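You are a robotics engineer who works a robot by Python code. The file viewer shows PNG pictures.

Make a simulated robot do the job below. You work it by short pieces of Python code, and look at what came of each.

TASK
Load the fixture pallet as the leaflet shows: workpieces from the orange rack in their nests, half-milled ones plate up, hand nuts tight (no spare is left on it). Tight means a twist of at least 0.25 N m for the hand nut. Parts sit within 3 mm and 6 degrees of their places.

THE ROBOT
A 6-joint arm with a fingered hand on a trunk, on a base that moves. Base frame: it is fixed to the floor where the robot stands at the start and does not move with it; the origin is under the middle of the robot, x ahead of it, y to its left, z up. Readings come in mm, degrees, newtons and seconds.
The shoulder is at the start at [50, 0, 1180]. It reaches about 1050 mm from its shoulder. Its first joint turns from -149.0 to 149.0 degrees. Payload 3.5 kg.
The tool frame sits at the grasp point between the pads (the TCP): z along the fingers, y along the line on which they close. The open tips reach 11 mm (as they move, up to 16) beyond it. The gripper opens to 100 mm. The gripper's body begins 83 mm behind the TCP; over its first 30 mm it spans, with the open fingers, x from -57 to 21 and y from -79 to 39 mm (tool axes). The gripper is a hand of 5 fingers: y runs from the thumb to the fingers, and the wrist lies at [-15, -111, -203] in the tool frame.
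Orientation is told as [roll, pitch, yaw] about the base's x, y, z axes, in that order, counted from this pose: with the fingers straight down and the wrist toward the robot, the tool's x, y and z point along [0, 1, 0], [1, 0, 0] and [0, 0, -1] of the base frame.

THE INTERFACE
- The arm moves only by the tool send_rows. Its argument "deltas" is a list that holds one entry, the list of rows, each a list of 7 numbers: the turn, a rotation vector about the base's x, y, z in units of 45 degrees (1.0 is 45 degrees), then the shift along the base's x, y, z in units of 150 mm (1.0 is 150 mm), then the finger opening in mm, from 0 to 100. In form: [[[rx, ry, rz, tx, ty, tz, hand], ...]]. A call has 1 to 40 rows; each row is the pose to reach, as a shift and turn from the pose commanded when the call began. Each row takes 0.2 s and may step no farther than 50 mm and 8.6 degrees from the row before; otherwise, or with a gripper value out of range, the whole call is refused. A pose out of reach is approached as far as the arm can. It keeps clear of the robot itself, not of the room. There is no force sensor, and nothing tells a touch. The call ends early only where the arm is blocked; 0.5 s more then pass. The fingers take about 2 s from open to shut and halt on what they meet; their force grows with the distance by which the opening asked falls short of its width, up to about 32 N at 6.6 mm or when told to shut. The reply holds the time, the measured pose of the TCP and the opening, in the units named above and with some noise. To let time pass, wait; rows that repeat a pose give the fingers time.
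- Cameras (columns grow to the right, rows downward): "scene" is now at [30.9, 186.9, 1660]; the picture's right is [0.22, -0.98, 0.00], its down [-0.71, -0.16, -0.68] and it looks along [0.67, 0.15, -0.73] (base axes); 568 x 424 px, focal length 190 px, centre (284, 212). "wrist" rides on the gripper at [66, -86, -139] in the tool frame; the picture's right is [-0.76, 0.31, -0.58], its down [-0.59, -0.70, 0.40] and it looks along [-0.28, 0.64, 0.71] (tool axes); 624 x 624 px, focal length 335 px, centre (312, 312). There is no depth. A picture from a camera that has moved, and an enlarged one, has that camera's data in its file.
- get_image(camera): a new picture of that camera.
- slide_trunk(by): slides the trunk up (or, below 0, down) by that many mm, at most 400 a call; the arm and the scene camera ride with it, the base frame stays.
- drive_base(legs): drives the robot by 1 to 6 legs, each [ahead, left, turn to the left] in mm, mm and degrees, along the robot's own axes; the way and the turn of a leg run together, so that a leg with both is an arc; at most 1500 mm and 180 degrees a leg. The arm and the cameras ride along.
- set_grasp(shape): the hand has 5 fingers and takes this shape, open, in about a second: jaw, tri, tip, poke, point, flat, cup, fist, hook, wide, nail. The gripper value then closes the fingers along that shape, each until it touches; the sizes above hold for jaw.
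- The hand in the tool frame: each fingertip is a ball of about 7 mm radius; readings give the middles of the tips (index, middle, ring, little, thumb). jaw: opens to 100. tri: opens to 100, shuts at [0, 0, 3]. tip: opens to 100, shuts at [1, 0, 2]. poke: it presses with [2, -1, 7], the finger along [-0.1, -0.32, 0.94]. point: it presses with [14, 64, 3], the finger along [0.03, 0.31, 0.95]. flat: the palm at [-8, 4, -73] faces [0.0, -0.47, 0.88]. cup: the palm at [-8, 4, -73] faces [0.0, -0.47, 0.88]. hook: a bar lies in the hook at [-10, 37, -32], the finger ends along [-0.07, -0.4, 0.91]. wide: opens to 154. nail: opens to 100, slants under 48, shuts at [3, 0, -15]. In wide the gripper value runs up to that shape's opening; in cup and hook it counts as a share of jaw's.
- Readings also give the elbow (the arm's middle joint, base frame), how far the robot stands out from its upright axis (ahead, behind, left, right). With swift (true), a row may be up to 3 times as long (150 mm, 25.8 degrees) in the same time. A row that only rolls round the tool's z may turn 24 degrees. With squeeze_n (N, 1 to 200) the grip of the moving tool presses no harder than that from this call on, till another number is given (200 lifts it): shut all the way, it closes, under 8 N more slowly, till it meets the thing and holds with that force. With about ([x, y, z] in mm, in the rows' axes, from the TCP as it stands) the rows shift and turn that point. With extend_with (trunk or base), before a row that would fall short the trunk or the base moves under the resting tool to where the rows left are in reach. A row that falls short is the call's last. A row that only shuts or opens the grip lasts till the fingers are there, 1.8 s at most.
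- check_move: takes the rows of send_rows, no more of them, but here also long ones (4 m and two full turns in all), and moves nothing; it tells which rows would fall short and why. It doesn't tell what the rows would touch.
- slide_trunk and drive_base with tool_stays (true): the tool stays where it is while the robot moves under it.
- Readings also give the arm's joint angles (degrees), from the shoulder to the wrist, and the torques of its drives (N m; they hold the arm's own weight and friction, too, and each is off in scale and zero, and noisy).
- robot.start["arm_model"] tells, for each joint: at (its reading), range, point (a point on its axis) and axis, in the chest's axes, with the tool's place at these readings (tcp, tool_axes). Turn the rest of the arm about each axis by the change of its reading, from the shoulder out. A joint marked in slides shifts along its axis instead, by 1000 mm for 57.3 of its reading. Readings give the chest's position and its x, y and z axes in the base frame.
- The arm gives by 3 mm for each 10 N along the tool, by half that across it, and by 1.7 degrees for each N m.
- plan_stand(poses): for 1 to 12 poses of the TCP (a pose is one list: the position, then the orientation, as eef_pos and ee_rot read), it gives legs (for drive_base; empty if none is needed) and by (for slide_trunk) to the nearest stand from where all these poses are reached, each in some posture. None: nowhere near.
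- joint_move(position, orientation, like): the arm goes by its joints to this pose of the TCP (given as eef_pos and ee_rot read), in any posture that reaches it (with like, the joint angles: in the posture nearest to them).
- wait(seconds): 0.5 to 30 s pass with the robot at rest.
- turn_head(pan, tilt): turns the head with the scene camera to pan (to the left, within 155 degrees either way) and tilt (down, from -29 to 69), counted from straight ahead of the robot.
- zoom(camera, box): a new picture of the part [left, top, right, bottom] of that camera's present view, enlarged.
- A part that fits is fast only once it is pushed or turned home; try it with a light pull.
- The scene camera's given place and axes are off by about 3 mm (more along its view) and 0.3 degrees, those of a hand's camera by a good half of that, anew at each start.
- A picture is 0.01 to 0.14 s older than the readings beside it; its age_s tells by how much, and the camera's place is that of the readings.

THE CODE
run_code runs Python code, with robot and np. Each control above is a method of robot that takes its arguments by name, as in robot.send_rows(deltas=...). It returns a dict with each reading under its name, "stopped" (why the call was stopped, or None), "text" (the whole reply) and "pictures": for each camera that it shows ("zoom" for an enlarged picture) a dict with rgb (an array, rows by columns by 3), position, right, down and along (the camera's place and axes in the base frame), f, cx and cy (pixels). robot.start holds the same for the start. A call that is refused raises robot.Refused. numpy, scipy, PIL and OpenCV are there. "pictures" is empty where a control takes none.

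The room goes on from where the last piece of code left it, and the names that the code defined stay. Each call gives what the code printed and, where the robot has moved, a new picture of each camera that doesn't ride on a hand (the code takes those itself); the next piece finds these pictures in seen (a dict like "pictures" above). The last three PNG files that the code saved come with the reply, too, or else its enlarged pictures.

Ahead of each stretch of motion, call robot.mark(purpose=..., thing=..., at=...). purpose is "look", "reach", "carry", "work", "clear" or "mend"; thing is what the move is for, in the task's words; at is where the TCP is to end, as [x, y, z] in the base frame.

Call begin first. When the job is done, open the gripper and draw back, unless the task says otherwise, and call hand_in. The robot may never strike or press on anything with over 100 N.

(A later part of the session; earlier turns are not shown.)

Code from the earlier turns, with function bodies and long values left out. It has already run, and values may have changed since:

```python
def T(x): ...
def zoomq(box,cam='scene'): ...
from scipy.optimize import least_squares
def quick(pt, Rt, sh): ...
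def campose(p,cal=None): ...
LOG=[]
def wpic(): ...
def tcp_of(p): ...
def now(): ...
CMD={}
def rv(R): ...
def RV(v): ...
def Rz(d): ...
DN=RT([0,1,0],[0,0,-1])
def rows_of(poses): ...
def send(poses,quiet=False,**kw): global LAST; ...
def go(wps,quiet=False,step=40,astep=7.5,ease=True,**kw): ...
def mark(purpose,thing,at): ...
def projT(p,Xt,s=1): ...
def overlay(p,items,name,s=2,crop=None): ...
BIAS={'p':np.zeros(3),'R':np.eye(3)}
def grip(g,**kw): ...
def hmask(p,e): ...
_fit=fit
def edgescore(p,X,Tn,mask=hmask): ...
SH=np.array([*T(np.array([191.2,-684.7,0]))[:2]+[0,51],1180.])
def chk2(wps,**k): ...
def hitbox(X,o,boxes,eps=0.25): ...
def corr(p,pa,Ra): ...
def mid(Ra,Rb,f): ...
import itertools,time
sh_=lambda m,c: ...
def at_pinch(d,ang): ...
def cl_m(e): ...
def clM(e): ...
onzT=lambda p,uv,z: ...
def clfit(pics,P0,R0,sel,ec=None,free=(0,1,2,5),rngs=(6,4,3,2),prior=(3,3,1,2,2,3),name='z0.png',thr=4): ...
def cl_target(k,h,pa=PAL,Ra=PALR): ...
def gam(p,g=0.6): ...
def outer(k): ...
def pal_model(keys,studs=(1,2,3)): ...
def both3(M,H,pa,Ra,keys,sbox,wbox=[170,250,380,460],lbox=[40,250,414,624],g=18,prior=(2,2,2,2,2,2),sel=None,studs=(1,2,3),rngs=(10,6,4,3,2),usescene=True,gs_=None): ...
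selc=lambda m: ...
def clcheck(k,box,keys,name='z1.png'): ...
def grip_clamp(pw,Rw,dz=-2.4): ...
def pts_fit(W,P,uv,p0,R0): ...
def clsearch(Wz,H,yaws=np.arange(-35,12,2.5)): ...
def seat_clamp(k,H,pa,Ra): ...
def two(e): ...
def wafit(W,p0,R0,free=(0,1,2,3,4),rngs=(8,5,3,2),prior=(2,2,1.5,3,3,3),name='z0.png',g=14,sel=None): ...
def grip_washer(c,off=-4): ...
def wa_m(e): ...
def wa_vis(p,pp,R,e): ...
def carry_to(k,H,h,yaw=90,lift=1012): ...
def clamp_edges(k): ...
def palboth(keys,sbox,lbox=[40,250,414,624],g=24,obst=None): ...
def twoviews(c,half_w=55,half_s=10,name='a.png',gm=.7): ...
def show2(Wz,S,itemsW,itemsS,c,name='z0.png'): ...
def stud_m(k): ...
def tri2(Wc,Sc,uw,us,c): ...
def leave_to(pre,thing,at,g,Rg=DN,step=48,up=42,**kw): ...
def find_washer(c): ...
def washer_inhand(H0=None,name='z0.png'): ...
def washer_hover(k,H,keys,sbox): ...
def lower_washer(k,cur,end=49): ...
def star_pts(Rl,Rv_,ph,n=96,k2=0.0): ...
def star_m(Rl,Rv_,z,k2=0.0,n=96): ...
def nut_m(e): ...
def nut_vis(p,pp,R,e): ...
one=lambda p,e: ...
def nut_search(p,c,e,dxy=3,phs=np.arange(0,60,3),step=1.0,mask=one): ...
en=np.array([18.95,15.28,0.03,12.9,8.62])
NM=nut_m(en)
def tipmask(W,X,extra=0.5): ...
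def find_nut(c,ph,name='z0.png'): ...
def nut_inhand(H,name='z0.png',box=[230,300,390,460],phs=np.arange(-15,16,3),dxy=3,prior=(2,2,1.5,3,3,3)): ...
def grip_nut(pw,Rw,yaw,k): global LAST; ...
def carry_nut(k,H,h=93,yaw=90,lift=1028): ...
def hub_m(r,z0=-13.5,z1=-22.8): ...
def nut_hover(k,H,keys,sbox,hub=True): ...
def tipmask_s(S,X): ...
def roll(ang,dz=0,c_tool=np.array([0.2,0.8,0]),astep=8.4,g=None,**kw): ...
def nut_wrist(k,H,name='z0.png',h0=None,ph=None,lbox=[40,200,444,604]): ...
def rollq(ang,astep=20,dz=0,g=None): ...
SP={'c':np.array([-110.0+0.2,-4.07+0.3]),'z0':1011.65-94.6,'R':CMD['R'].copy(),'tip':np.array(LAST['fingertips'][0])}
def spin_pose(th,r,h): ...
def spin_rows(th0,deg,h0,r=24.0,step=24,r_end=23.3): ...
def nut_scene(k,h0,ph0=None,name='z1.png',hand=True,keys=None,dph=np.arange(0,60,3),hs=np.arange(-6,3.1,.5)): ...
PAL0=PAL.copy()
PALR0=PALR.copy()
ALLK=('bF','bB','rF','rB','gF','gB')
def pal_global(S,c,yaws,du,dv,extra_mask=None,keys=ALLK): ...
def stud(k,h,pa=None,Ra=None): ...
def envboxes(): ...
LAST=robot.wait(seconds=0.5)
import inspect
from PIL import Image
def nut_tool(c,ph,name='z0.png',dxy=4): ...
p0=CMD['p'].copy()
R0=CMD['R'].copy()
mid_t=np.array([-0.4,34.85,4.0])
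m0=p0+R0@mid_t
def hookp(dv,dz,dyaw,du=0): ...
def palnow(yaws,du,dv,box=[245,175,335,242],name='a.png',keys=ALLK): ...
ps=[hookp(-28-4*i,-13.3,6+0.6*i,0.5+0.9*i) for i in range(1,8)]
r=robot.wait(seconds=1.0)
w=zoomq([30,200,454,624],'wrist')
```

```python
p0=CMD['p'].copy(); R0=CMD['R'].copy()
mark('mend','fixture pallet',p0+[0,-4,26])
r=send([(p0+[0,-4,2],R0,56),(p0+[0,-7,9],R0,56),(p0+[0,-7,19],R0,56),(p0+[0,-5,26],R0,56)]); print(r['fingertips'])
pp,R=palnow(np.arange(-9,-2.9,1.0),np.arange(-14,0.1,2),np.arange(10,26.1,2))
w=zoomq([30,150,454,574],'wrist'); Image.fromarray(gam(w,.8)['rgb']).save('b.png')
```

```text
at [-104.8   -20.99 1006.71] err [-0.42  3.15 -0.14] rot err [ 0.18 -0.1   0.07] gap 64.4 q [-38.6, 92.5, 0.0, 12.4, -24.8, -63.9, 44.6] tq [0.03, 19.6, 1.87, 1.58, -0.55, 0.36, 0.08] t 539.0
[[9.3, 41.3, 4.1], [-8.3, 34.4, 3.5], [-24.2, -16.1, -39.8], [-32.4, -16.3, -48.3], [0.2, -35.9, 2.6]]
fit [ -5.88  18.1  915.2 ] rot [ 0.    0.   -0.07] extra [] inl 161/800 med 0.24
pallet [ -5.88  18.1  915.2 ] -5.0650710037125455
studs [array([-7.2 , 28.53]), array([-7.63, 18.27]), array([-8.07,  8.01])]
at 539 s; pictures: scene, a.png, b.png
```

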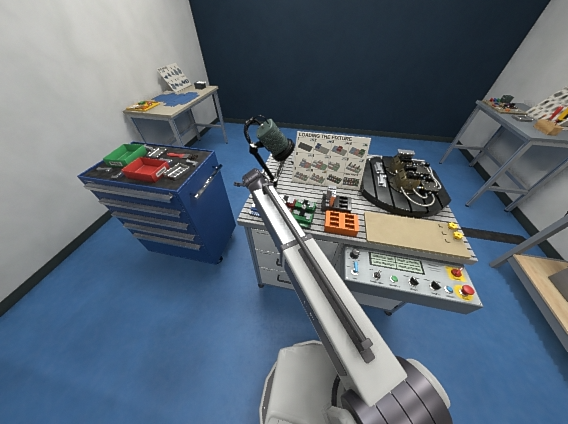

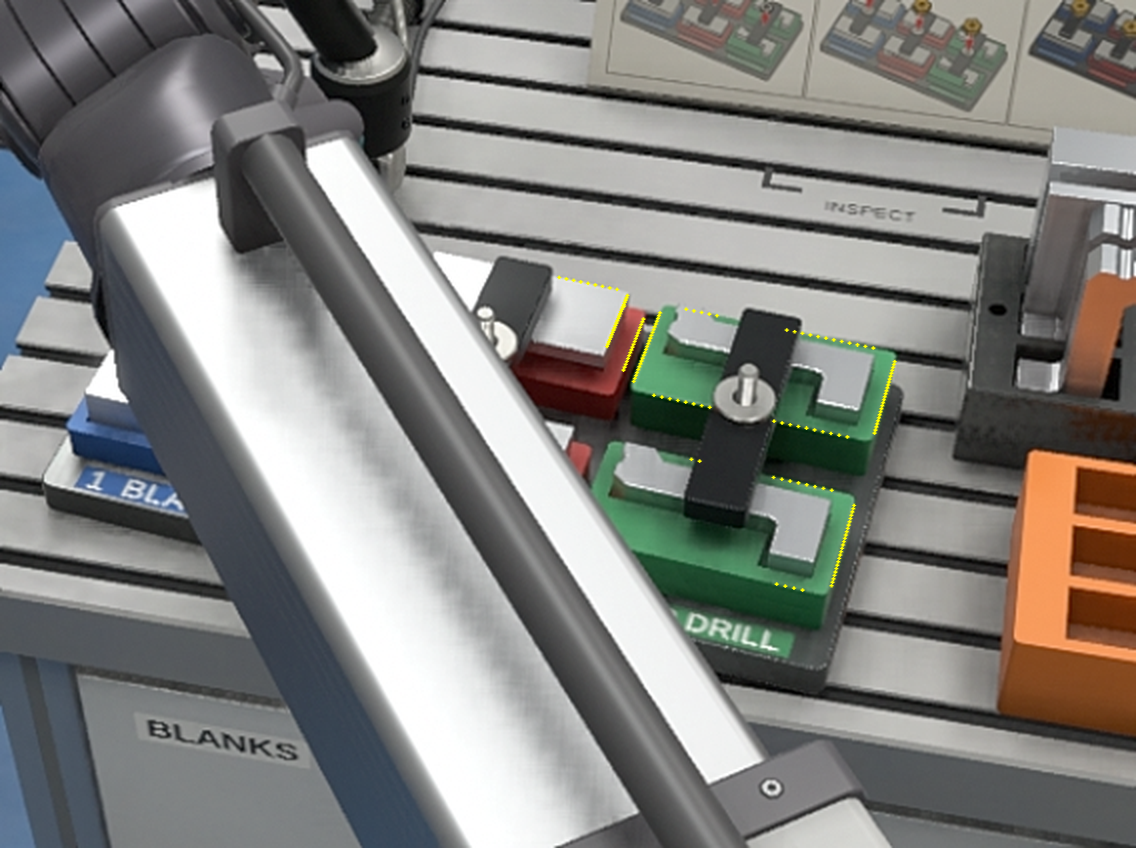

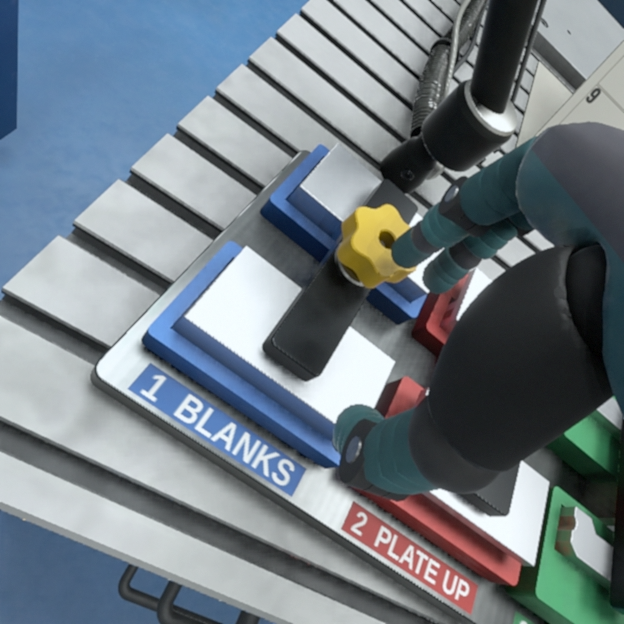

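```python
PAL=pp.copy(); PALR=R.copy()
pp1,ph,t,tR=nut_tool(stud(1,69.0)+[0.5,1,0],np.arange(0,60,4))
h2,ph2,pa,Ra=nut_wrist(1,None,h0=68.7,lbox=[30,150,454,574],name='z1.png')
print(pa,np.degrees(rv(Ra)),stud(1,0),stud(1,0,pa,Ra))
```

```text
nut [-117.14   29.13  983.53] phase 46.7 nut-tcp (table) [-12.36  50.12 -23.19] in tool [12.87 49.85 23.5 ]
wrist: nut 1 [-0.5  -0.05 69.  ] phase 46.9 pal [ 0.66  1.45 -0.05] tcp rel stud [ 16.27 -48.83  91.43]
[ -5.27  18.82 915.15] [-0.27 -0.05 -5.04] [-117.3    27.24  915.2 ] [-116.64   28.64  915.04]
at 539 s; pictures: z0.png, z1.png
```

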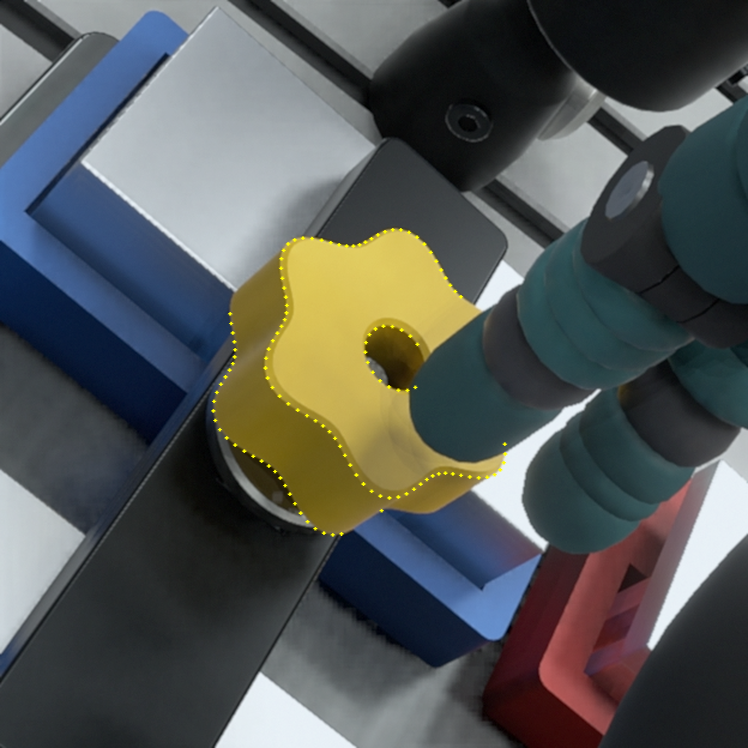

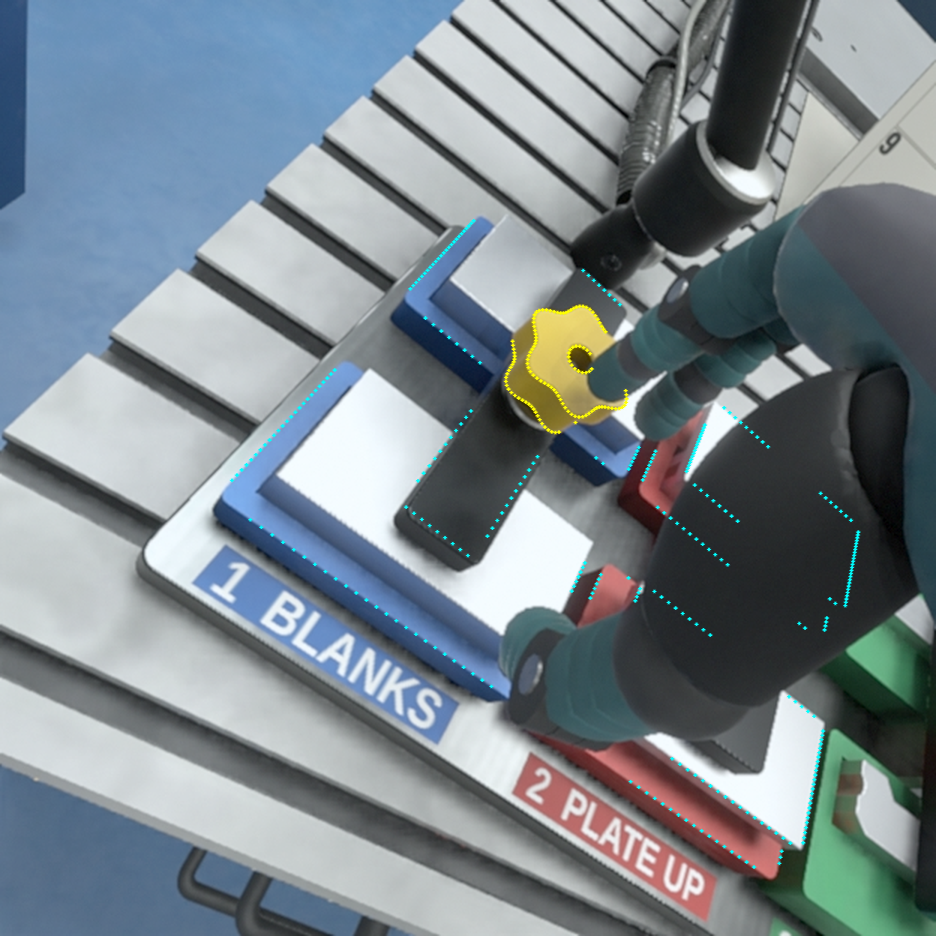

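```python
CT=np.array([0.2,0.8,0])
def gpose(cxy,yaw,z):
    R=BIAS['R'].T@Rz(yaw)@DN; p=np.array([cxy[0],cxy[1],z])-R@CT; p[2]=z; return p,R
cxy=np.array([-116.8,25.0]); zg=SP['z0']+68.9-3.5
pg,Rg=gpose(cxy,46.8,zg)
p0=CMD['p'].copy(); R0=CMD['R'].copy()
wps=[(pg+[1,-8,24],mid(R0,Rg,.85),56),(pg+[0,0,13],Rg,56,12)]
print(chk2(wps),quick(pg,Rg,SH))
mark('reach','hand nut',pg)
go(wps); print(LAST['fingertips'])
pp1,ph,t,tR=nut_tool(stud(1,69.0)+[0.5,1.3,0],[46.8])
ft=np.array(LAST['fingertips']); print([ (t+tR@f-pp1) for f in ft[[0,1,4]]])
nut_scene(1,68.7)
```

```text
(8, 'every row is in reach') (np.float64(735.1226191890584), np.float64(90.3573351813544), np.float64(54.966513294335435))
at [-117.61   27.56  996.16] err [-1.53  2.96  0.71] rot err [-0.1  -0.31 -0.17] gap 56.6 q [-30.0, 91.5, 0.0, 14.8, 12.4, -56.0, -20.4] tq [-0.04, 20.17, 1.94, 0.55, 0.28, 0.54, 0.12] t 541.2
[[9.1, 34.9, 4.0], [-8.3, 34.4, 3.5], [-24.2, -16.1, -39.8], [-32.4, -16.3, -48.3], [0.2, -35.9, 2.6]]
nut [-118.98   29.27  984.19] phase 46.7 nut-tcp (table) [ -1.37   1.71 -11.97] in tool [-0.3   2.14 11.97]
[array([-30.25,  15.65,   8.05]), array([-17.94,  27.96,   8.54]), array([ 27.33, -26.5 ,   9.29])]
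nut 1 du -0.03 top 68.84 phase 46.9 score 50 n 111 pal n 129 [-0.46  1.8   0.  ]
at 541 s; pictures: scene, z0.png, z1.png
```

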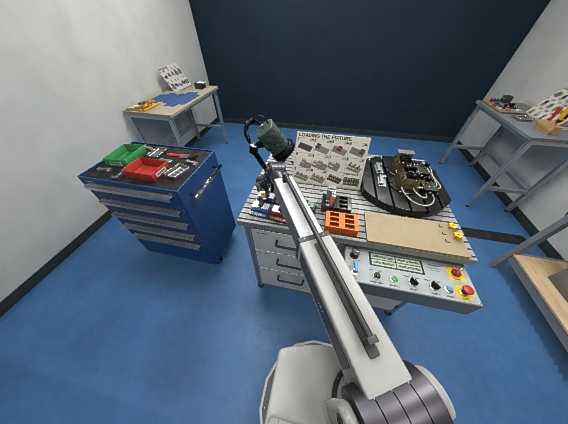

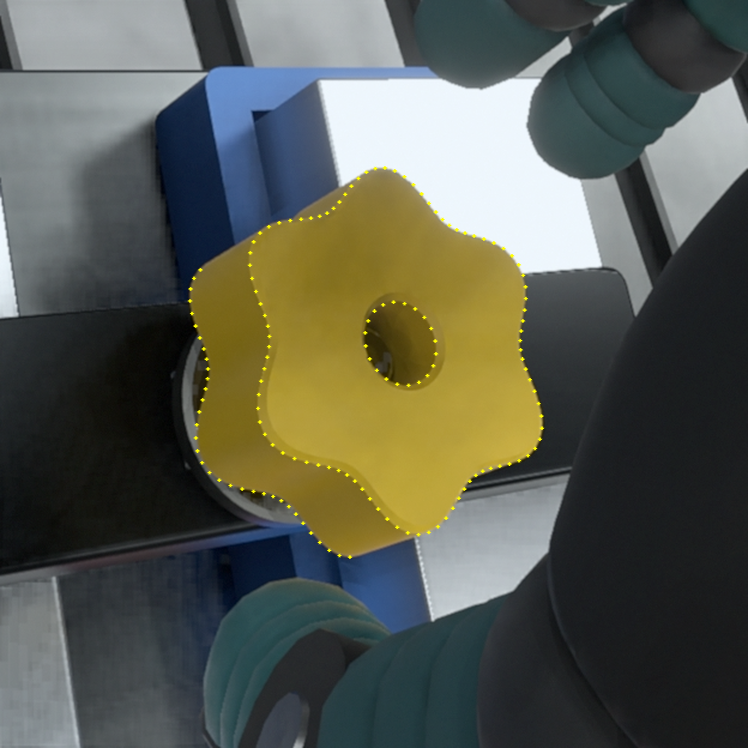

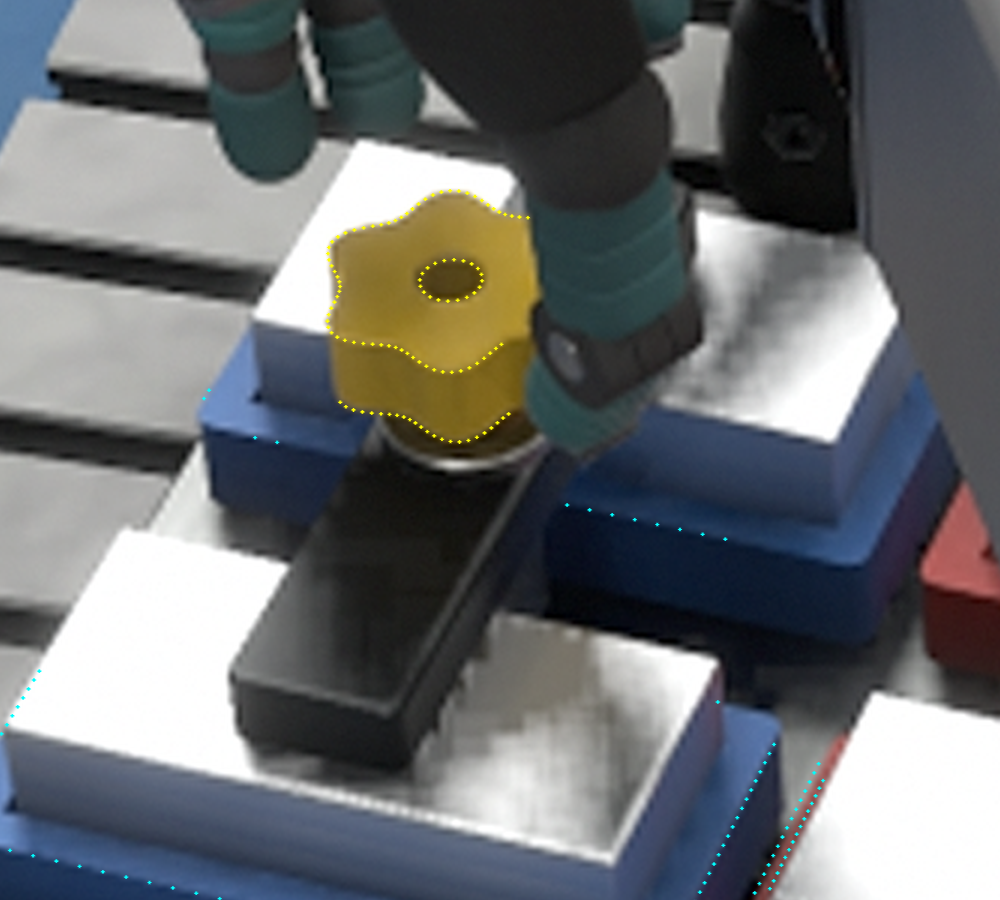

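```python
p0=CMD['p'].copy(); R0=CMD['R'].copy(); pg=p0+R0@np.array([-0.4,1.0,0])+[0,0,-15.2]
send([(pg+[0,0,10],R0,56),(pg+[0,0,3.5],R0,56),(pg,R0,56)])
mark('work','hand nut',pg)
grip(0,squeeze_n=20); r=robot.wait(seconds=0.6); print(r['fingertips'],r['joint torques'])
def nutq(name='z0.png',ph=None):
    t,tR=now(); return nut_tool(t+[0,0,3],np.arange(0,60,4) if ph is None else ph,name=name,dxy=3)
nutq()
```

```text
at [-116.53   28.01  982.17] err [0.   2.44 1.91] rot err [-0.06 -0.2  -0.3 ] gap 56.6 q [-30.0, 90.3, 0.0, 14.8, 12.5, -54.8, -20.6] tq [-0.06, 20.8, 1.69, 0.65, 0.32, 0.58, 0.08] t 542.1
grip gap 29.3 tips [[8.5, 21.0, 3.2], [-8.3, 21.0, 3.1], [-23.5, -18.1, -47.2], [-31.0, -16.7, -57.1], [0.5, -24.3, 3.1]] at [-116.53   28.1   981.86] t 544.2
[[8.5, 21.0, 3.2], [-8.3, 21.0, 3.1], [-23.2, -18.2, -52.6], [-32.3, -16.5, -62.1], [0.5, -24.3, 3.1]] [0.21, 21.27, 1.85, -0.6, 0.33, 0.51, 0.04]
nut [-117.38   28.65  985.48] phase 46.6 nut-tcp (table) [-0.82  0.53  3.53] in tool [ 0.18  0.97 -3.53]
at 545 s; pictures: scene, z0.png
```

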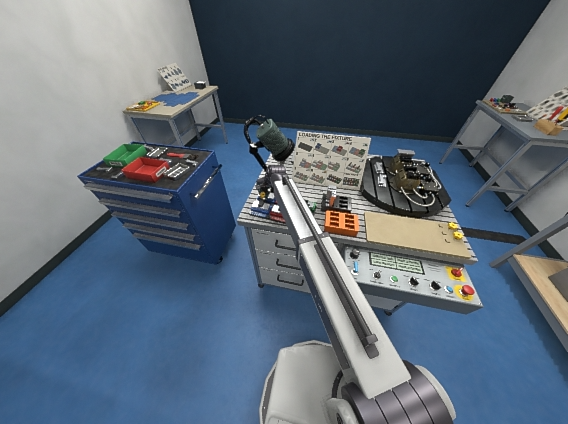

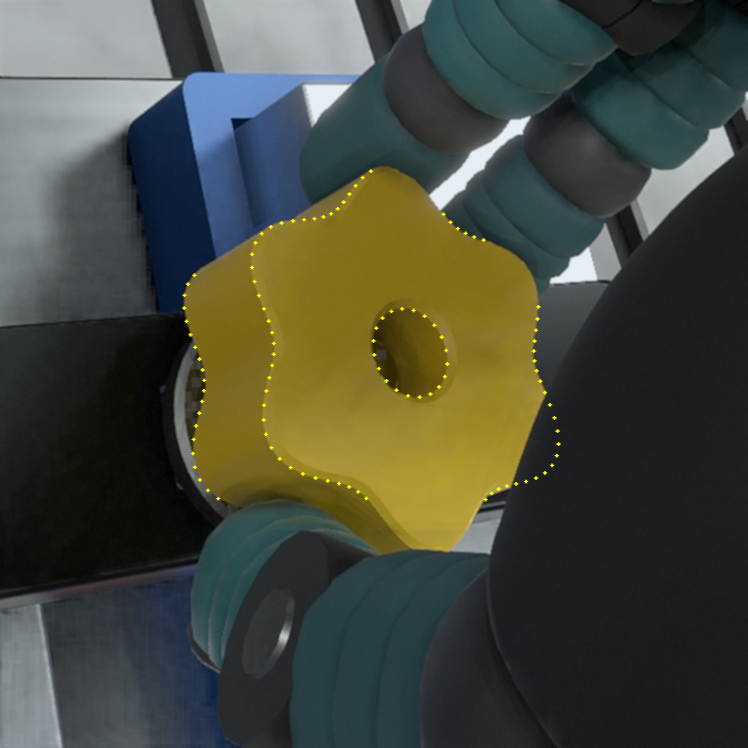

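```python
def yaw_now(): 
    R=BIAS['R']@CMD['R']@DN.T; return np.degrees(np.arctan2(R[1,0],R[0,0]))
def twist(ang,astep=6,dz=0):
    r=send(roll(ang,dz=dz,astep=astep),quiet=True); t,tR=LOG[-1][1:]
    R=tR@DN.T; y=np.degrees(np.arctan2(R[1,0],R[0,0]))
    print('yaw cmd %.1f is %.1f'%(yaw_now(),y),'tq',r['joint torques'],'tips',[r['fingertips'][i] for i in (0,1,4)],'t',r['clock']); return r
twist(-20)
nutq()
```

```text
yaw cmd 26.8 is 26.8 tq [-0.71, 21.94, 1.69, -0.59, 0.08, 0.36, 0.12] tips [[8.5, 21.0, 3.2], [-7.7, 21.0, 4.5], [-1.4, -24.4, 3.2]] t 546.2
nut [-117.63   28.47  983.85] phase 28.3 nut-tcp (table) [-0.34  1.05  3.37] in tool [-0.16  1.11 -3.36]
at 546 s; pictures: scene, z0.png
```

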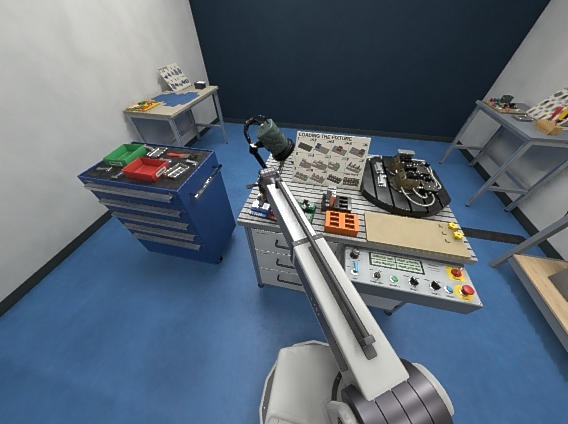

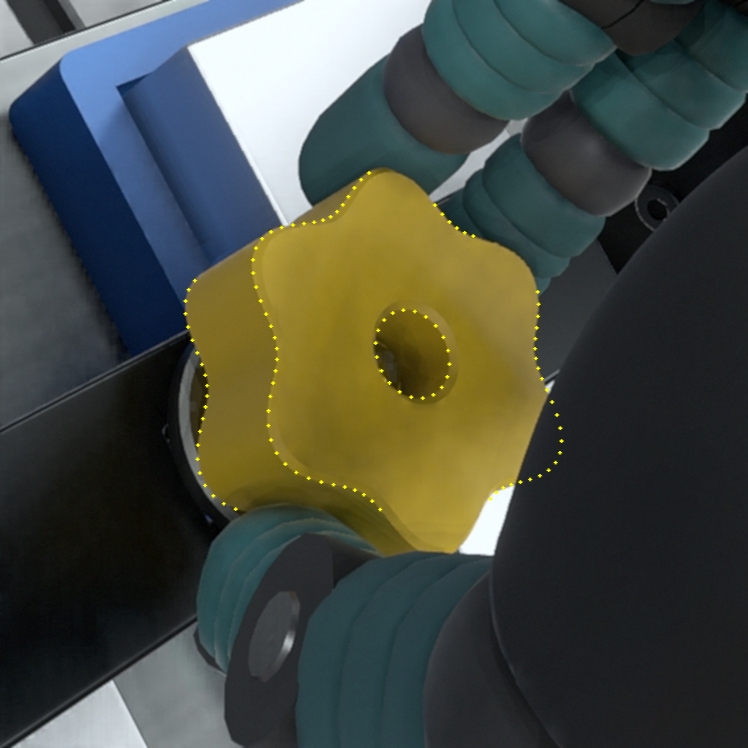

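```python
def lag(name=None,rng=np.arange(-8,25,4)):
    t,tR=now(); R=tR@DN.T; y=np.degrees(np.arctan2(R[1,0],R[0,0]))
    c=t+tR@np.array([0,1.0,-3.4]); q=projT(wpic(),c+[0,0,-5]); Wz=zoomq([int(q[0]-70),int(q[1]-70),int(q[0]+70),int(q[1]+70)],'wrist')
    c2,R=nut_search(Wz,c,en,dxy=3,phs=y+rng); v=nut_vis(Wz,c2,R,en)&tipmask(Wz,NM[:,:3]@R.T+c2)
    pp,R,_=_fit(Wz,NM,c2,R,free=(0,1,2,5),rngs=(8,5,3,2),prior=(4,4,1,1,1,2),mask=lambda p,e:v&hmask(p,e),verbose=False)
    t,tR=tcp_of(Wz); Rr=tR@DN.T; y=np.degrees(np.arctan2(Rr[1,0],Rr[0,0])); ph=np.degrees(np.arctan2(R[1,0],R[0,0]))
    if name: overlay(gam(Wz,.8),[(NM[v],pp,R)],name,s=1.2)
    l=(ph-y+20)%60-20; print('   lag %.1f phase %.1f in tool'%(l,ph%60),tR.T@(pp-t)); return l
for i in range(3):
    r=twist(-24,astep=7); l=lag('z0.png')
    if r['joint torques'][6]>0.3 or l>6: break
```

```text
yaw cmd 2.8 is 2.5 tq [-0.48, 21.88, 1.84, -0.18, -0.33, 0.37, 0.09] tips [[8.5, 21.0, 3.2], [-7.7, 21.1, 2.8], [0.0, -23.3, 2.3]] t 547.6
   lag -0.2 phase 2.3 in tool [ 0.39  1.07 -3.24]
yaw cmd -21.2 is -21.3 tq [-1.25, 23.06, 1.98, 3.24, -0.59, 0.64, 0.28] tips [[8.5, 21.0, 3.2], [-8.2, 21.9, 4.6], [0.8, -24.4, 2.1]] t 548.9
   lag 1.2 phase 39.9 in tool [-0.18  0.83 -3.41]
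yaw cmd -45.2 is -44.9 tq [-0.58, 23.9, 1.07, 1.62, -0.8, 0.13, 0.19] tips [[8.5, 21.0, 3.2], [-8.2, 21.9, 4.6], [-1.9, -23.9, 2.7]] t 550.1
   lag 2.3 phase 17.4 in tool [-0.35  1.16 -3.44]
at 550 s; pictures: scene, z0.png
```

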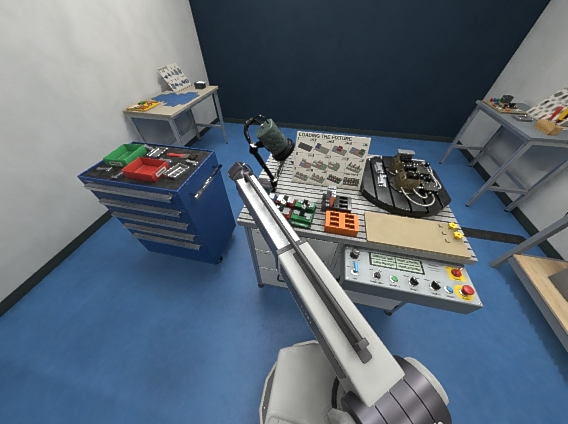

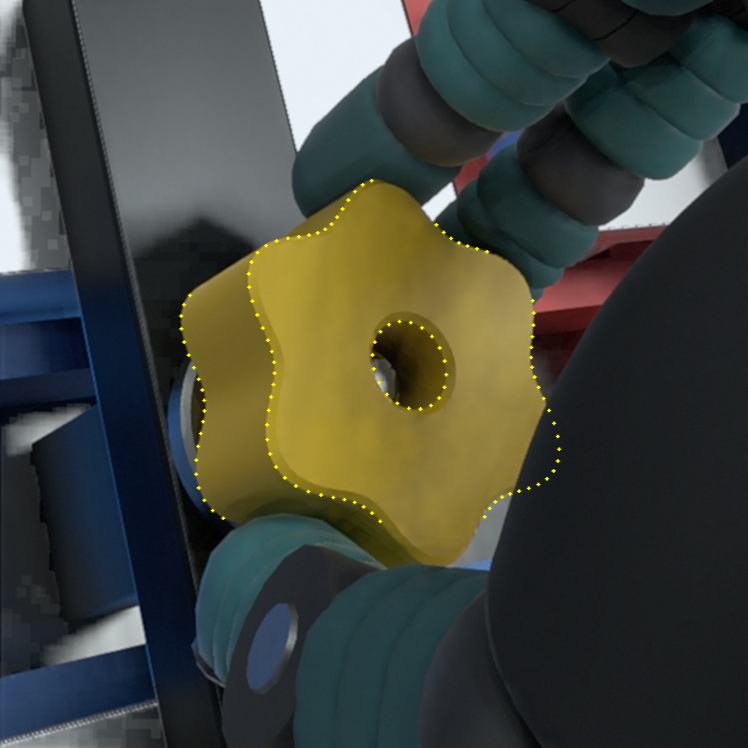

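```python
def clw(k,lbox=[0,200,424,624],name='z1.png'):
    keys={1:('bF','bB','rF','rB'),2:('bF','bB','rF','rB','gF','gB'),3:('rF','rB','gF','gB')}[k]
    Wl=zoomq(lbox,'wrist'); t,tR=tcp_of(Wl); pe=pal_model(keys,studs=()); o=T(campose(Wl)[0]); X=pe[:,:3]@PALR.T+PAL
    nb=[(stud(k,45)-[19,19,0],stud(k,72)+[19,19,0])]
    v1=~hitbox(X+[0,0,.6],o,envboxes()+nb,0)&tipmask(Wl,X,2)
    best=max([(edgescore(Wl,pe[v1][:,:3]@PALR.T+PAL+d,pe[v1][:,3:]@PALR.T),tuple(d)) for d in np.array(list(itertools.product(np.arange(-4,4.1,1),np.arange(-4,4.1,1),np.arange(-3,3.1,1.5))))])
    pa,Ra,_=_fit(Wl,pe,PAL+best[1],PALR,rngs=(4,3,2),prior=(2,2,2,.08,.08,.5),mask=lambda p,e:v1&hmask(p,e),verbose=False)
    Wc=corr(Wl,pa,Ra); ce=clamp_edges(k).copy(); ce[:,0]-=(k-2)*111.8; c=stud(k,0); X=ce[:,:3]@PALR.T+c
    v=~hitbox(X+[0,0,.6],T(campose(Wc)[0]),nb,0)&tipmask(Wl,X,2)
    best=max([(edgescore(Wc,ce[v][:,:3]@(Rz(a)@PALR).T+c+PALR@[du,0,0],ce[v][:,3:]@(Rz(a)@PALR).T),a,du) for a in np.arange(-12,12.1,1) for du in (-1,0,1)])
    p2,R2,_=_fit(Wc,ce,c+PALR@[best[2],0,0],Rz(best[1])@PALR,free=(0,1,5),rngs=(4,3,2),mask=lambda p,e:v&hmask(p,e),verbose=False)
    print('pal',pa-PAL,'yaw %.2f'%np.degrees(rv(Ra@PALR.T))[2],'clamp',k,PALR.T@(p2-c),'yaw %.1f'%np.degrees(rv(R2@PALR.T))[2],'n',v.sum())
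    if name: overlay(gam(Wc,.7),[(ce[v],p2,R2),(pe[v1],PAL,PALR)],name,s=1.5)
clw(1)
```

```text
pal [ 1.26 -0.34 -0.87] yaw 0.02 clamp 1 [1.28 0.26 0.  ] yaw 1.4 n 45
at 550 s; pictures: z1.png
```

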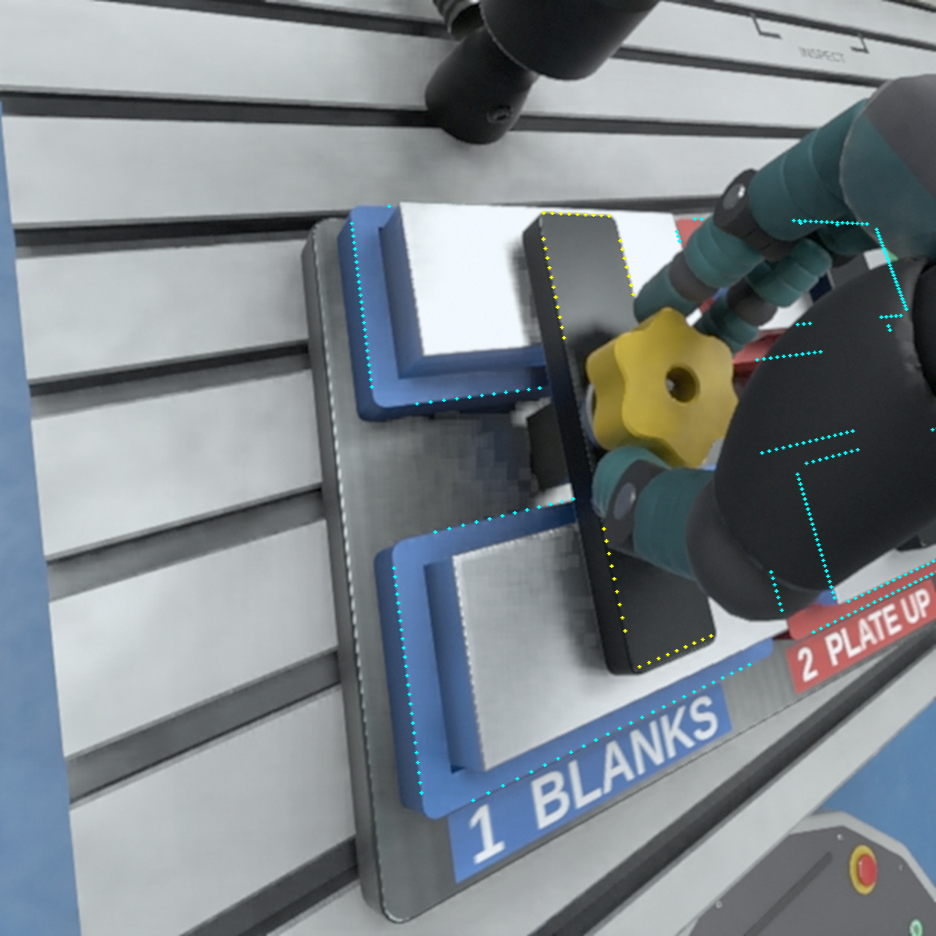

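```python
def regrip(ang,sq=20,dz=0):
    send([(CMD['p'],CMD['R'],52)],quiet=True); print(LAST['fingertips'][:2],LAST['fingertips'][4])
    p0,R0=CMD['p'].copy(),CMD['R'].copy(); c=p0+R0@CT
    ps=rollq(ang); Re=ps[-1][1]; pe_=c-Re@CT+[0,0,dz]
    send(ps+[(pe_,Re,52)],quiet=True)
    grip(0,squeeze_n=sq)
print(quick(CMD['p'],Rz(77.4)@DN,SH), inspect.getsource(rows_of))
regrip(122.4,dz=-0.3); lag('z0.png')
```

```text
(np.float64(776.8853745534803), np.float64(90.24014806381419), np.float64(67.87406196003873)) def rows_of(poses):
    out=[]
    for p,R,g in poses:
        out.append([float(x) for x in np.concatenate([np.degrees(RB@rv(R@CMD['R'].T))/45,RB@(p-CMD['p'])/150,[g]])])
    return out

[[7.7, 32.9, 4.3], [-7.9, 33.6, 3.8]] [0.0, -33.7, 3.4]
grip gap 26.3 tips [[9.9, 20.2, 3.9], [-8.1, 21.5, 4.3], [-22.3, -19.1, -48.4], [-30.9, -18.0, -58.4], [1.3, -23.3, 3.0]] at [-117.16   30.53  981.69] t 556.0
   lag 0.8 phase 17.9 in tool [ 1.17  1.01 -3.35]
at 556 s; pictures: scene, z0.png
```

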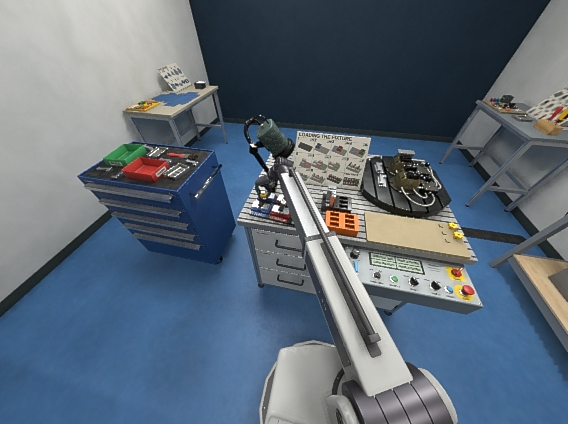

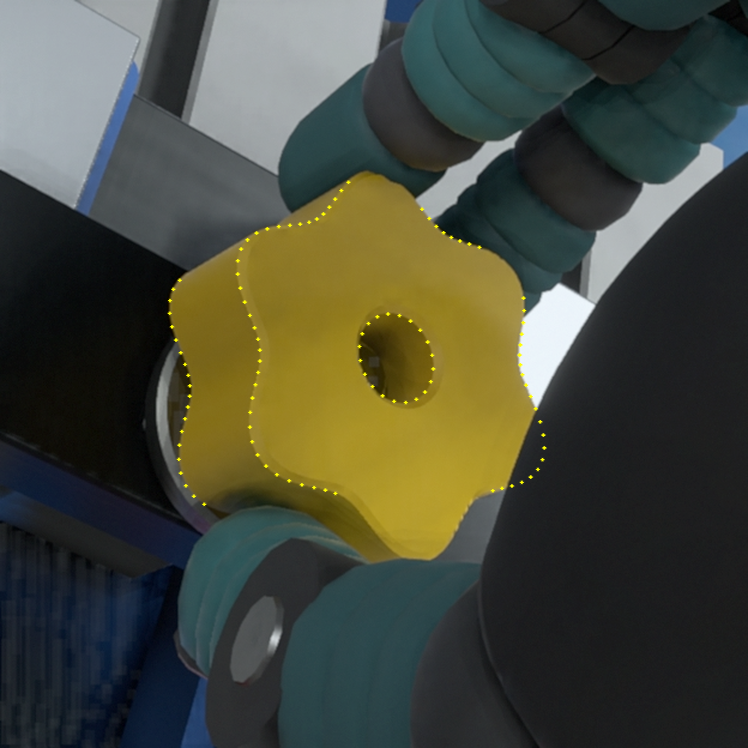

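```python
nut_scene(1,68.7,name=None)
def run_stroke(n,ang=-30,tq=0.38,lg=7):
    for i in range(n):
        r=twist(ang,astep=8.4); l=lag('z0.png')
        if r['joint torques'][6]>tq or l>lg: return True
    return False
print(run_stroke(4,-31))
```

```text
nut 1 du -0.52 top 68.51 phase 17.3 score 46 n 124 pal n 191 [-0.16  1.73  0.  ]
yaw cmd 46.2 is 46.2 tq [2.38, 21.41, 2.07, -2.28, -0.25, 0.3, 0.11] tips [[9.9, 19.6, 3.9], [-8.1, 21.5, 4.3], [-1.0, -24.0, 2.7]] t 557.5
   lag 7.5 phase 53.7 in tool [ 0.26  0.76 -3.39]
True
at 557 s; pictures: scene, z0.png
```

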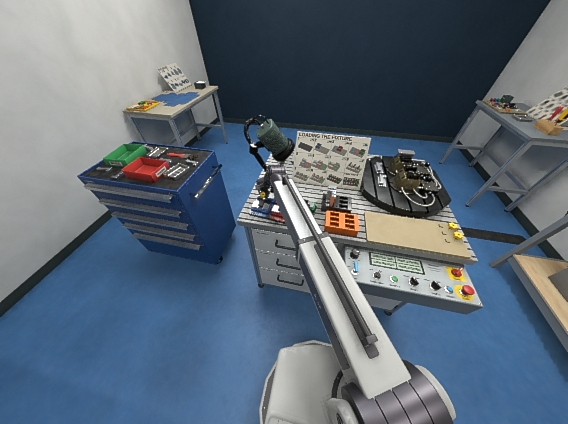

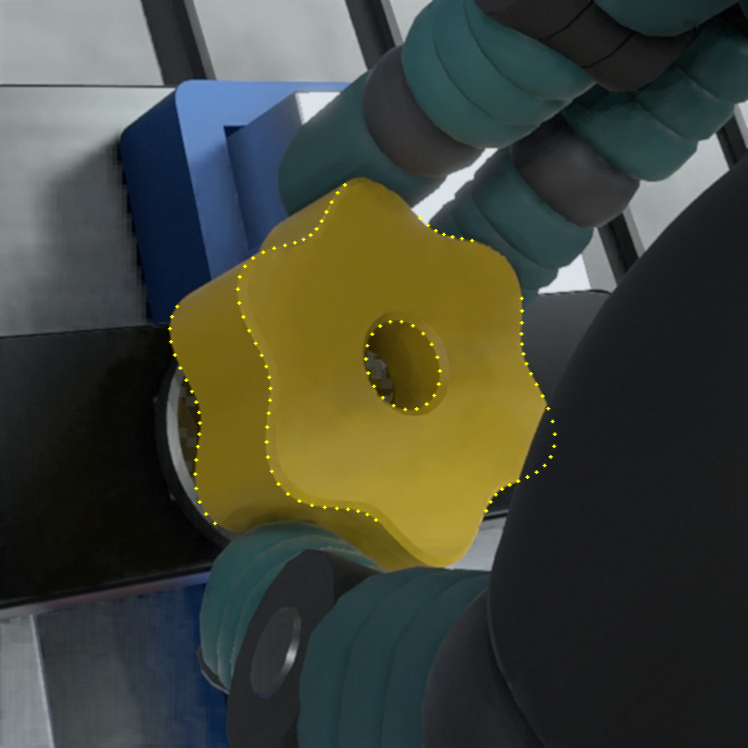

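```python
r=twist(-16); lag('z0.png')
r=robot.wait(seconds=0.5); print(r['joint torques'],r['fingertips'])
```

```text
yaw cmd 30.2 is 30.5 tq [0.38, 21.42, 1.54, -0.37, -0.1, 0.31, 0.25] tips [[9.9, 19.6, 3.9], [-8.1, 21.5, 4.3], [-1.0, -24.0, 2.7]] t 558.6
   lag 7.5 phase 38.1 in tool [ 0.28  0.39 -3.56]
[-0.36, 21.41, 1.72, -0.95, 0.32, 0.32, 0.26] [[9.9, 19.6, 3.9], [-8.1, 21.5, 4.3], [-22.9, -19.3, -54.7], [-32.2, -16.9, -63.9], [-0.5, -24.1, 3.1]]
at 559 s; pictures: scene, z0.png
```

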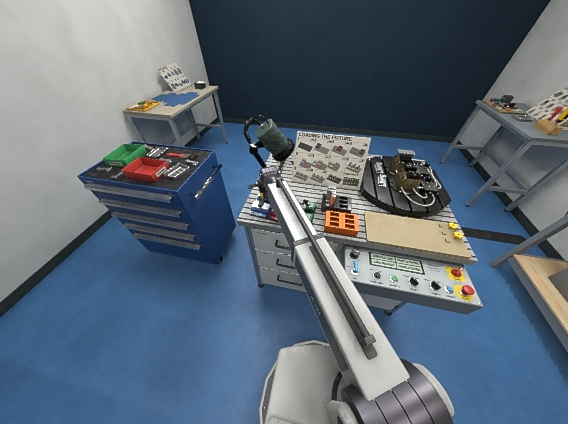

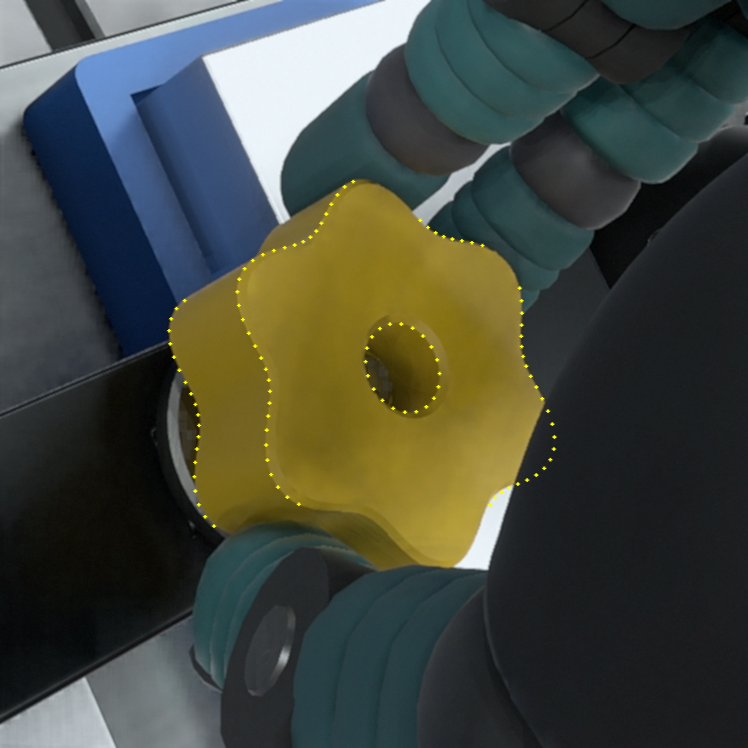

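```python
print(run_stroke(4,-20,tq=0.42,lg=13))
```

```text
yaw cmd 10.2 is 10.7 tq [-0.39, 21.69, 1.53, -0.53, -0.29, 0.2, 0.39] tips [[9.9, 19.6, 3.9], [-8.1, 21.5, 4.3], [-0.5, -24.1, 3.1]] t 560.3
   lag 8.9 phase 19.6 in tool [ 0.17  0.39 -3.31]
yaw cmd -9.8 is -9.5 tq [1.27, 20.56, 1.83, -5.26, -0.75, -1.1, 0.19] tips [[9.8, 19.0, 3.7], [-9.3, 20.1, 4.5], [7.7, -22.0, 2.4]] t 561.6
   lag 14.8 phase 5.2 in tool [-2.13  0.43 -3.45]
True
at 562 s; pictures: scene, z0.png
```

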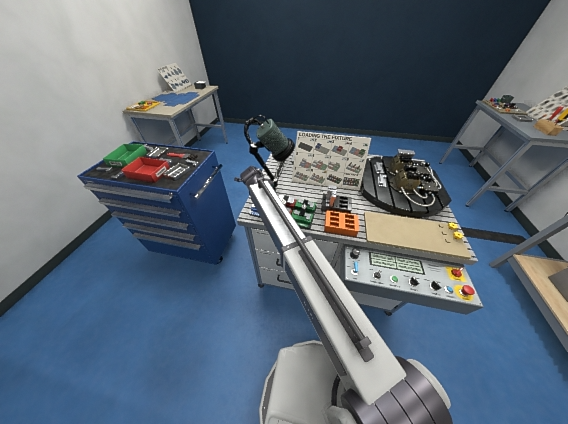

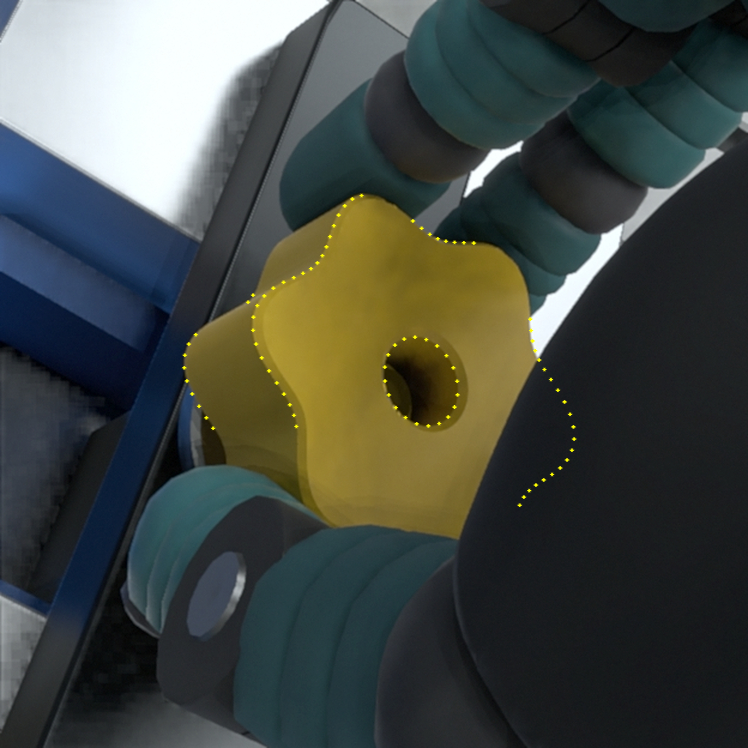

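```python
AM=robot.start['arm_model']; print(AM)
for r,p,R in LOG[-14:]:
    Rr=R@DN.T; print('%.1f'%np.degrees(np.arctan2(Rr[1,0],Rr[0,0])),r['joint angles'],r['joint torques'],r['finger_gap'])
```

```text
{'at': [54.06, 114.02, 0.0, 3.25, 29.15, -90.14, -47.69], 'range': [[-147.0, 147.0], [38.0, 138.0], [0.0, 0.0], [0.0, 19.0], [-164.0, 164.0], [-115.0, 115.0], [-172.0, 172.0]], 'point': [[51.2, 0.2, -129.8], [51.4, 0.2, 0.2], [244.6, -265.9, 146.6], [285.8, -322.7, 177.8], [285.8, -322.7, 177.8], [339.4, -396.7, 218.5], [378.5, -396.7, 166.5]], 'axis': [[-0.0012, -0.0002, -1.0], [-0.8096, -0.587, 0.0011], [0.0, 0.0, 0.0], [0.5366, -0.7394, 0.4066], [0.5366, -0.7394, 0.4066], [-0.5912, -0.6732, -0.4441], [0.6008, -0.0002, -0.7994]], 'slides': [False, False, False, True, False, False, False], 'tcp': [450.4, -381.7, 15.4], 'tool_axes': [[0.0, 1.0, -0.0002], [1.0, 0.0, -0.0013], [-0.0013, -0.0002, -1.0]]}
46.6 [-30.0, 91.5, 0.0, 14.8, 12.4, -56.0, -20.4] [-0.04, 20.17, 1.94, 0.55, 0.28, 0.54, 0.12] 56.6
46.5 [-30.0, 90.3, 0.0, 14.8, 12.5, -54.8, -20.6] [-0.06, 20.8, 1.69, 0.65, 0.32, 0.58, 0.08] 56.6
46.5 [-30.0, 90.3, 0.0, 14.8, 12.6, -54.8, -20.6] [0.06, 21.73, 2.09, -0.25, 0.21, 0.41, 0.1] 29.3
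26.8 [-32.9, 90.3, 0.0, 14.3, -4.2, -52.9, 7.4] [-0.71, 21.94, 1.69, -0.59, 0.08, 0.36, 0.12] 28.4
2.5 [-36.5, 90.3, 0.0, 14.8, -22.8, -59.5, 40.2] [-0.48, 21.88, 1.84, -0.18, -0.33, 0.37, 0.09] 28.6
-21.3 [-39.4, 90.3, 0.0, 16.5, -33.7, -72.4, 66.0] [-1.25, 23.06, 1.98, 3.24, -0.59, 0.64, 0.28] 28.7
-44.9 [-40.9, 90.2, 0.0, 19.0, -37.8, -87.2, 86.8] [-0.58, 23.9, 1.07, 1.62, -0.8, 0.13, 0.19] 28.6
-45.1 [-40.9, 90.3, 0.0, 19.0, -37.7, -87.4, 86.8] [0.08, 22.48, 1.82, 0.21, -0.7, -0.22, 0.02] 53.3
76.8 [-26.8, 90.3, 0.0, 17.1, 29.8, -67.4, -56.4] [0.41, 21.84, 1.91, 0.68, 0.72, 0.11, 0.1] 53.3
77.1 [-26.7, 90.4, 0.0, 17.1, 30.0, -67.5, -56.7] [2.28, 21.98, 1.62, -2.04, 0.27, -0.34, -0.05] 26.3
46.2 [-30.1, 90.3, 0.0, 14.8, 12.0, -54.8, -20.1] [2.38, 21.41, 2.07, -2.28, -0.25, 0.3, 0.11] 25.2
30.5 [-32.5, 90.4, 0.0, 14.4, -1.7, -53.3, 2.3] [0.38, 21.42, 1.54, -0.37, -0.1, 0.31, 0.25] 25.8
10.7 [-35.5, 90.4, 0.0, 14.7, -17.6, -57.4, 29.7] [-0.39, 21.69, 1.53, -0.53, -0.29, 0.2, 0.39] 25.9
-9.5 [-38.2, 90.3, 0.0, 15.8, -29.1, -66.2, 53.7] [1.27, 20.56, 1.83, -5.26, -0.75, -1.1, 0.19] 25.8
at 562 s; pictures: none, as the robot has not moved
```

```python
def fk(q):
    at=np.array(AM['at']); P=np.array(AM['point'],float); A=np.array(AM['axis'],float); t=np.array(AM['tcp'],float); Rt=np.array(AM['tool_axes'],float).T
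    for i in range(7):
        if not A[i].any(): continue
        d=q[i]-at[i]; a=A[i]/np.linalg.norm(A[i])
        if AM['slides'][i]:
            s=a*d*1000/57.3; P[i+1:]+=s; t=t+s
        else:
            R=RV(a*np.radians(d)); P[i+1:]=(P[i+1:]-P[i])@R.T+P[i]; A[i+1:]=A[i+1:]@R.T; t=R@(t-P[i])+P[i]; Rt=R@Rt
    J=[]
    for i in (0,1,3,4,5,6):
        a=A[i]/np.linalg.norm(A[i])
        J.append(np.concatenate([Rt.T@a,[0,0,0]]) if AM['slides'][i] else np.concatenate([Rt.T@np.cross(a,t-P[i])/1000,Rt.T@a]))
    return np.array(J),Rt
idx=[0,1,3,4,5,6]
D=[(np.array(r['joint angles']),np.array(r['joint torques'])[idx],r) for r,p,R in LOG if abs(R[2,2]+1)<0.002 and 'joint torques' in r]
print(len(D))
# gravity model: hand weight wrench (tool frame) + boom terms
def feats(q):
    J,Rt=fk(q); return J
Jn=[fk(q)[0] for q,_,_ in D]; Y=np.array([y for _,y,_ in D]); Q=np.array([q for q,_,_ in D])
GM=[]
for j in range(6):
    X=np.array([np.concatenate([[1],J[j,2:5],[q[3],np.cos(np.radians(q[1]))] if j in (1,2) else []]) for J,q in zip(Jn,Q)])
    s=least_squares(lambda c:np.concatenate([X@c-Y[:,j],1e-3*c]),np.zeros(X.shape[1]),loss='cauchy',f_scale=[.2,.4,.5,.08,.08,.05][j]); GM.append(s.x)
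    e=X@s.x-Y[:,j]; print(j,s.x,'mad',np.median(np.abs(e))*1.48)
def wrench(r):
    q=np.array(r['joint angles']); J,Rt=fk(q); y=np.array(r['joint torques'])[idx]
    g=np.array([np.concatenate([[1],J[j,2:5],[q[3],np.cos(np.radians(q[1]))] if j in (1,2) else []])@GM[j] for j in range(6)])
    sg=np.array([.3,.6,.7,.1,.12,.06]); A=np.vstack([J/sg[:,None],np.diag([1/30,1/30,1/30,1/.04,1/.04,1/3])]); b=np.concatenate([(y-g)/sg,np.zeros(6)])
    w=np.linalg.lstsq(A,b,rcond=None)[0]; return w,np.sqrt(np.diag(np.linalg.inv(A.T@A)))
for r,p,R in LOG[-14:]:
    Rr=R@DN.T; print('%.1f'%np.degrees(np.arctan2(Rr[1,0],Rr[0,0])),*wrench(r))
```

```text
143
0 [ 0.02 -4.56  1.58  1.07] mad 0.35707809698097703
1 [-178.79 -400.56   43.6    -5.53   -6.51   -5.56] mad 1.0613166110634547
2 [  0.13   3.13   0.    -0.     0.01 -31.39] mad 0.504317635703193
3 [ 0.04 -1.55 -0.62  0.01] mad 0.13142920503920857
4 [-0.23 -0.09 -0.79  0.07] mad 0.15559701391828398
5 [ 0.06 -0.    0.    0.04] mad 0.05230387082905207
46.6 [ 0.09  0.25  1.21 -0.01 -0.    0.06] [0.31 0.52 0.7  0.04 0.04 0.08]
46.5 [ 0.01  0.53  0.64 -0.01  0.   -0.  ] [0.31 0.52 0.7  0.04 0.04 0.08]
46.5 [ 0.01 -0.68 -0.43  0.   -0.01  0.02] [0.31 0.52 0.7  0.04 0.04 0.08]
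26.8 [ 0.62 -1.33 -0.81  0.   -0.01  0.03] [0.3  0.54 0.71 0.04 0.04 0.08]
2.5 [ 0.13 -0.77 -0.5  -0.   -0.    0.  ] [0.34 0.49 0.7  0.04 0.04 0.08]
-21.3 [ 2.68  0.27 -0.65 -0.01 -0.01  0.13] [0.4  0.41 0.67 0.04 0.04 0.07]
-44.9 [ 1.25 -0.34 -0.84 -0.01  0.    0.07] [0.43 0.34 0.63 0.04 0.04 0.07]
-45.1 [-0.4   0.12  0.73  0.   -0.   -0.05] [0.43 0.34 0.63 0.04 0.04 0.07]
76.8 [-0.09 -0.26 -0.17 -0.01  0.01  0.02] [0.37 0.43 0.66 0.04 0.04 0.08]
77.1 [ 0.11 -3.87 -1.02 -0.01  0.01 -0.12] [0.37 0.43 0.66 0.04 0.04 0.08]
46.2 [-2.05 -2.88 -0.79 -0.01 -0.    0.16] [0.31 0.52 0.7  0.04 0.04 0.08]
30.5 [-0.37 -1.05 -0.09  0.   -0.01  0.24] [0.3  0.54 0.71 0.04 0.04 0.08]
10.7 [ 0.15 -1.25 -0.47 -0.01 -0.02  0.39] [0.33 0.51 0.71 0.04 0.04 0.08]
-9.5 [-4.6  -3.19  0.2  -0.01 -0.01  0.37] [0.37 0.45 0.68 0.04 0.04 0.07]
at 562 s; pictures: none, as the robot has not moved
```

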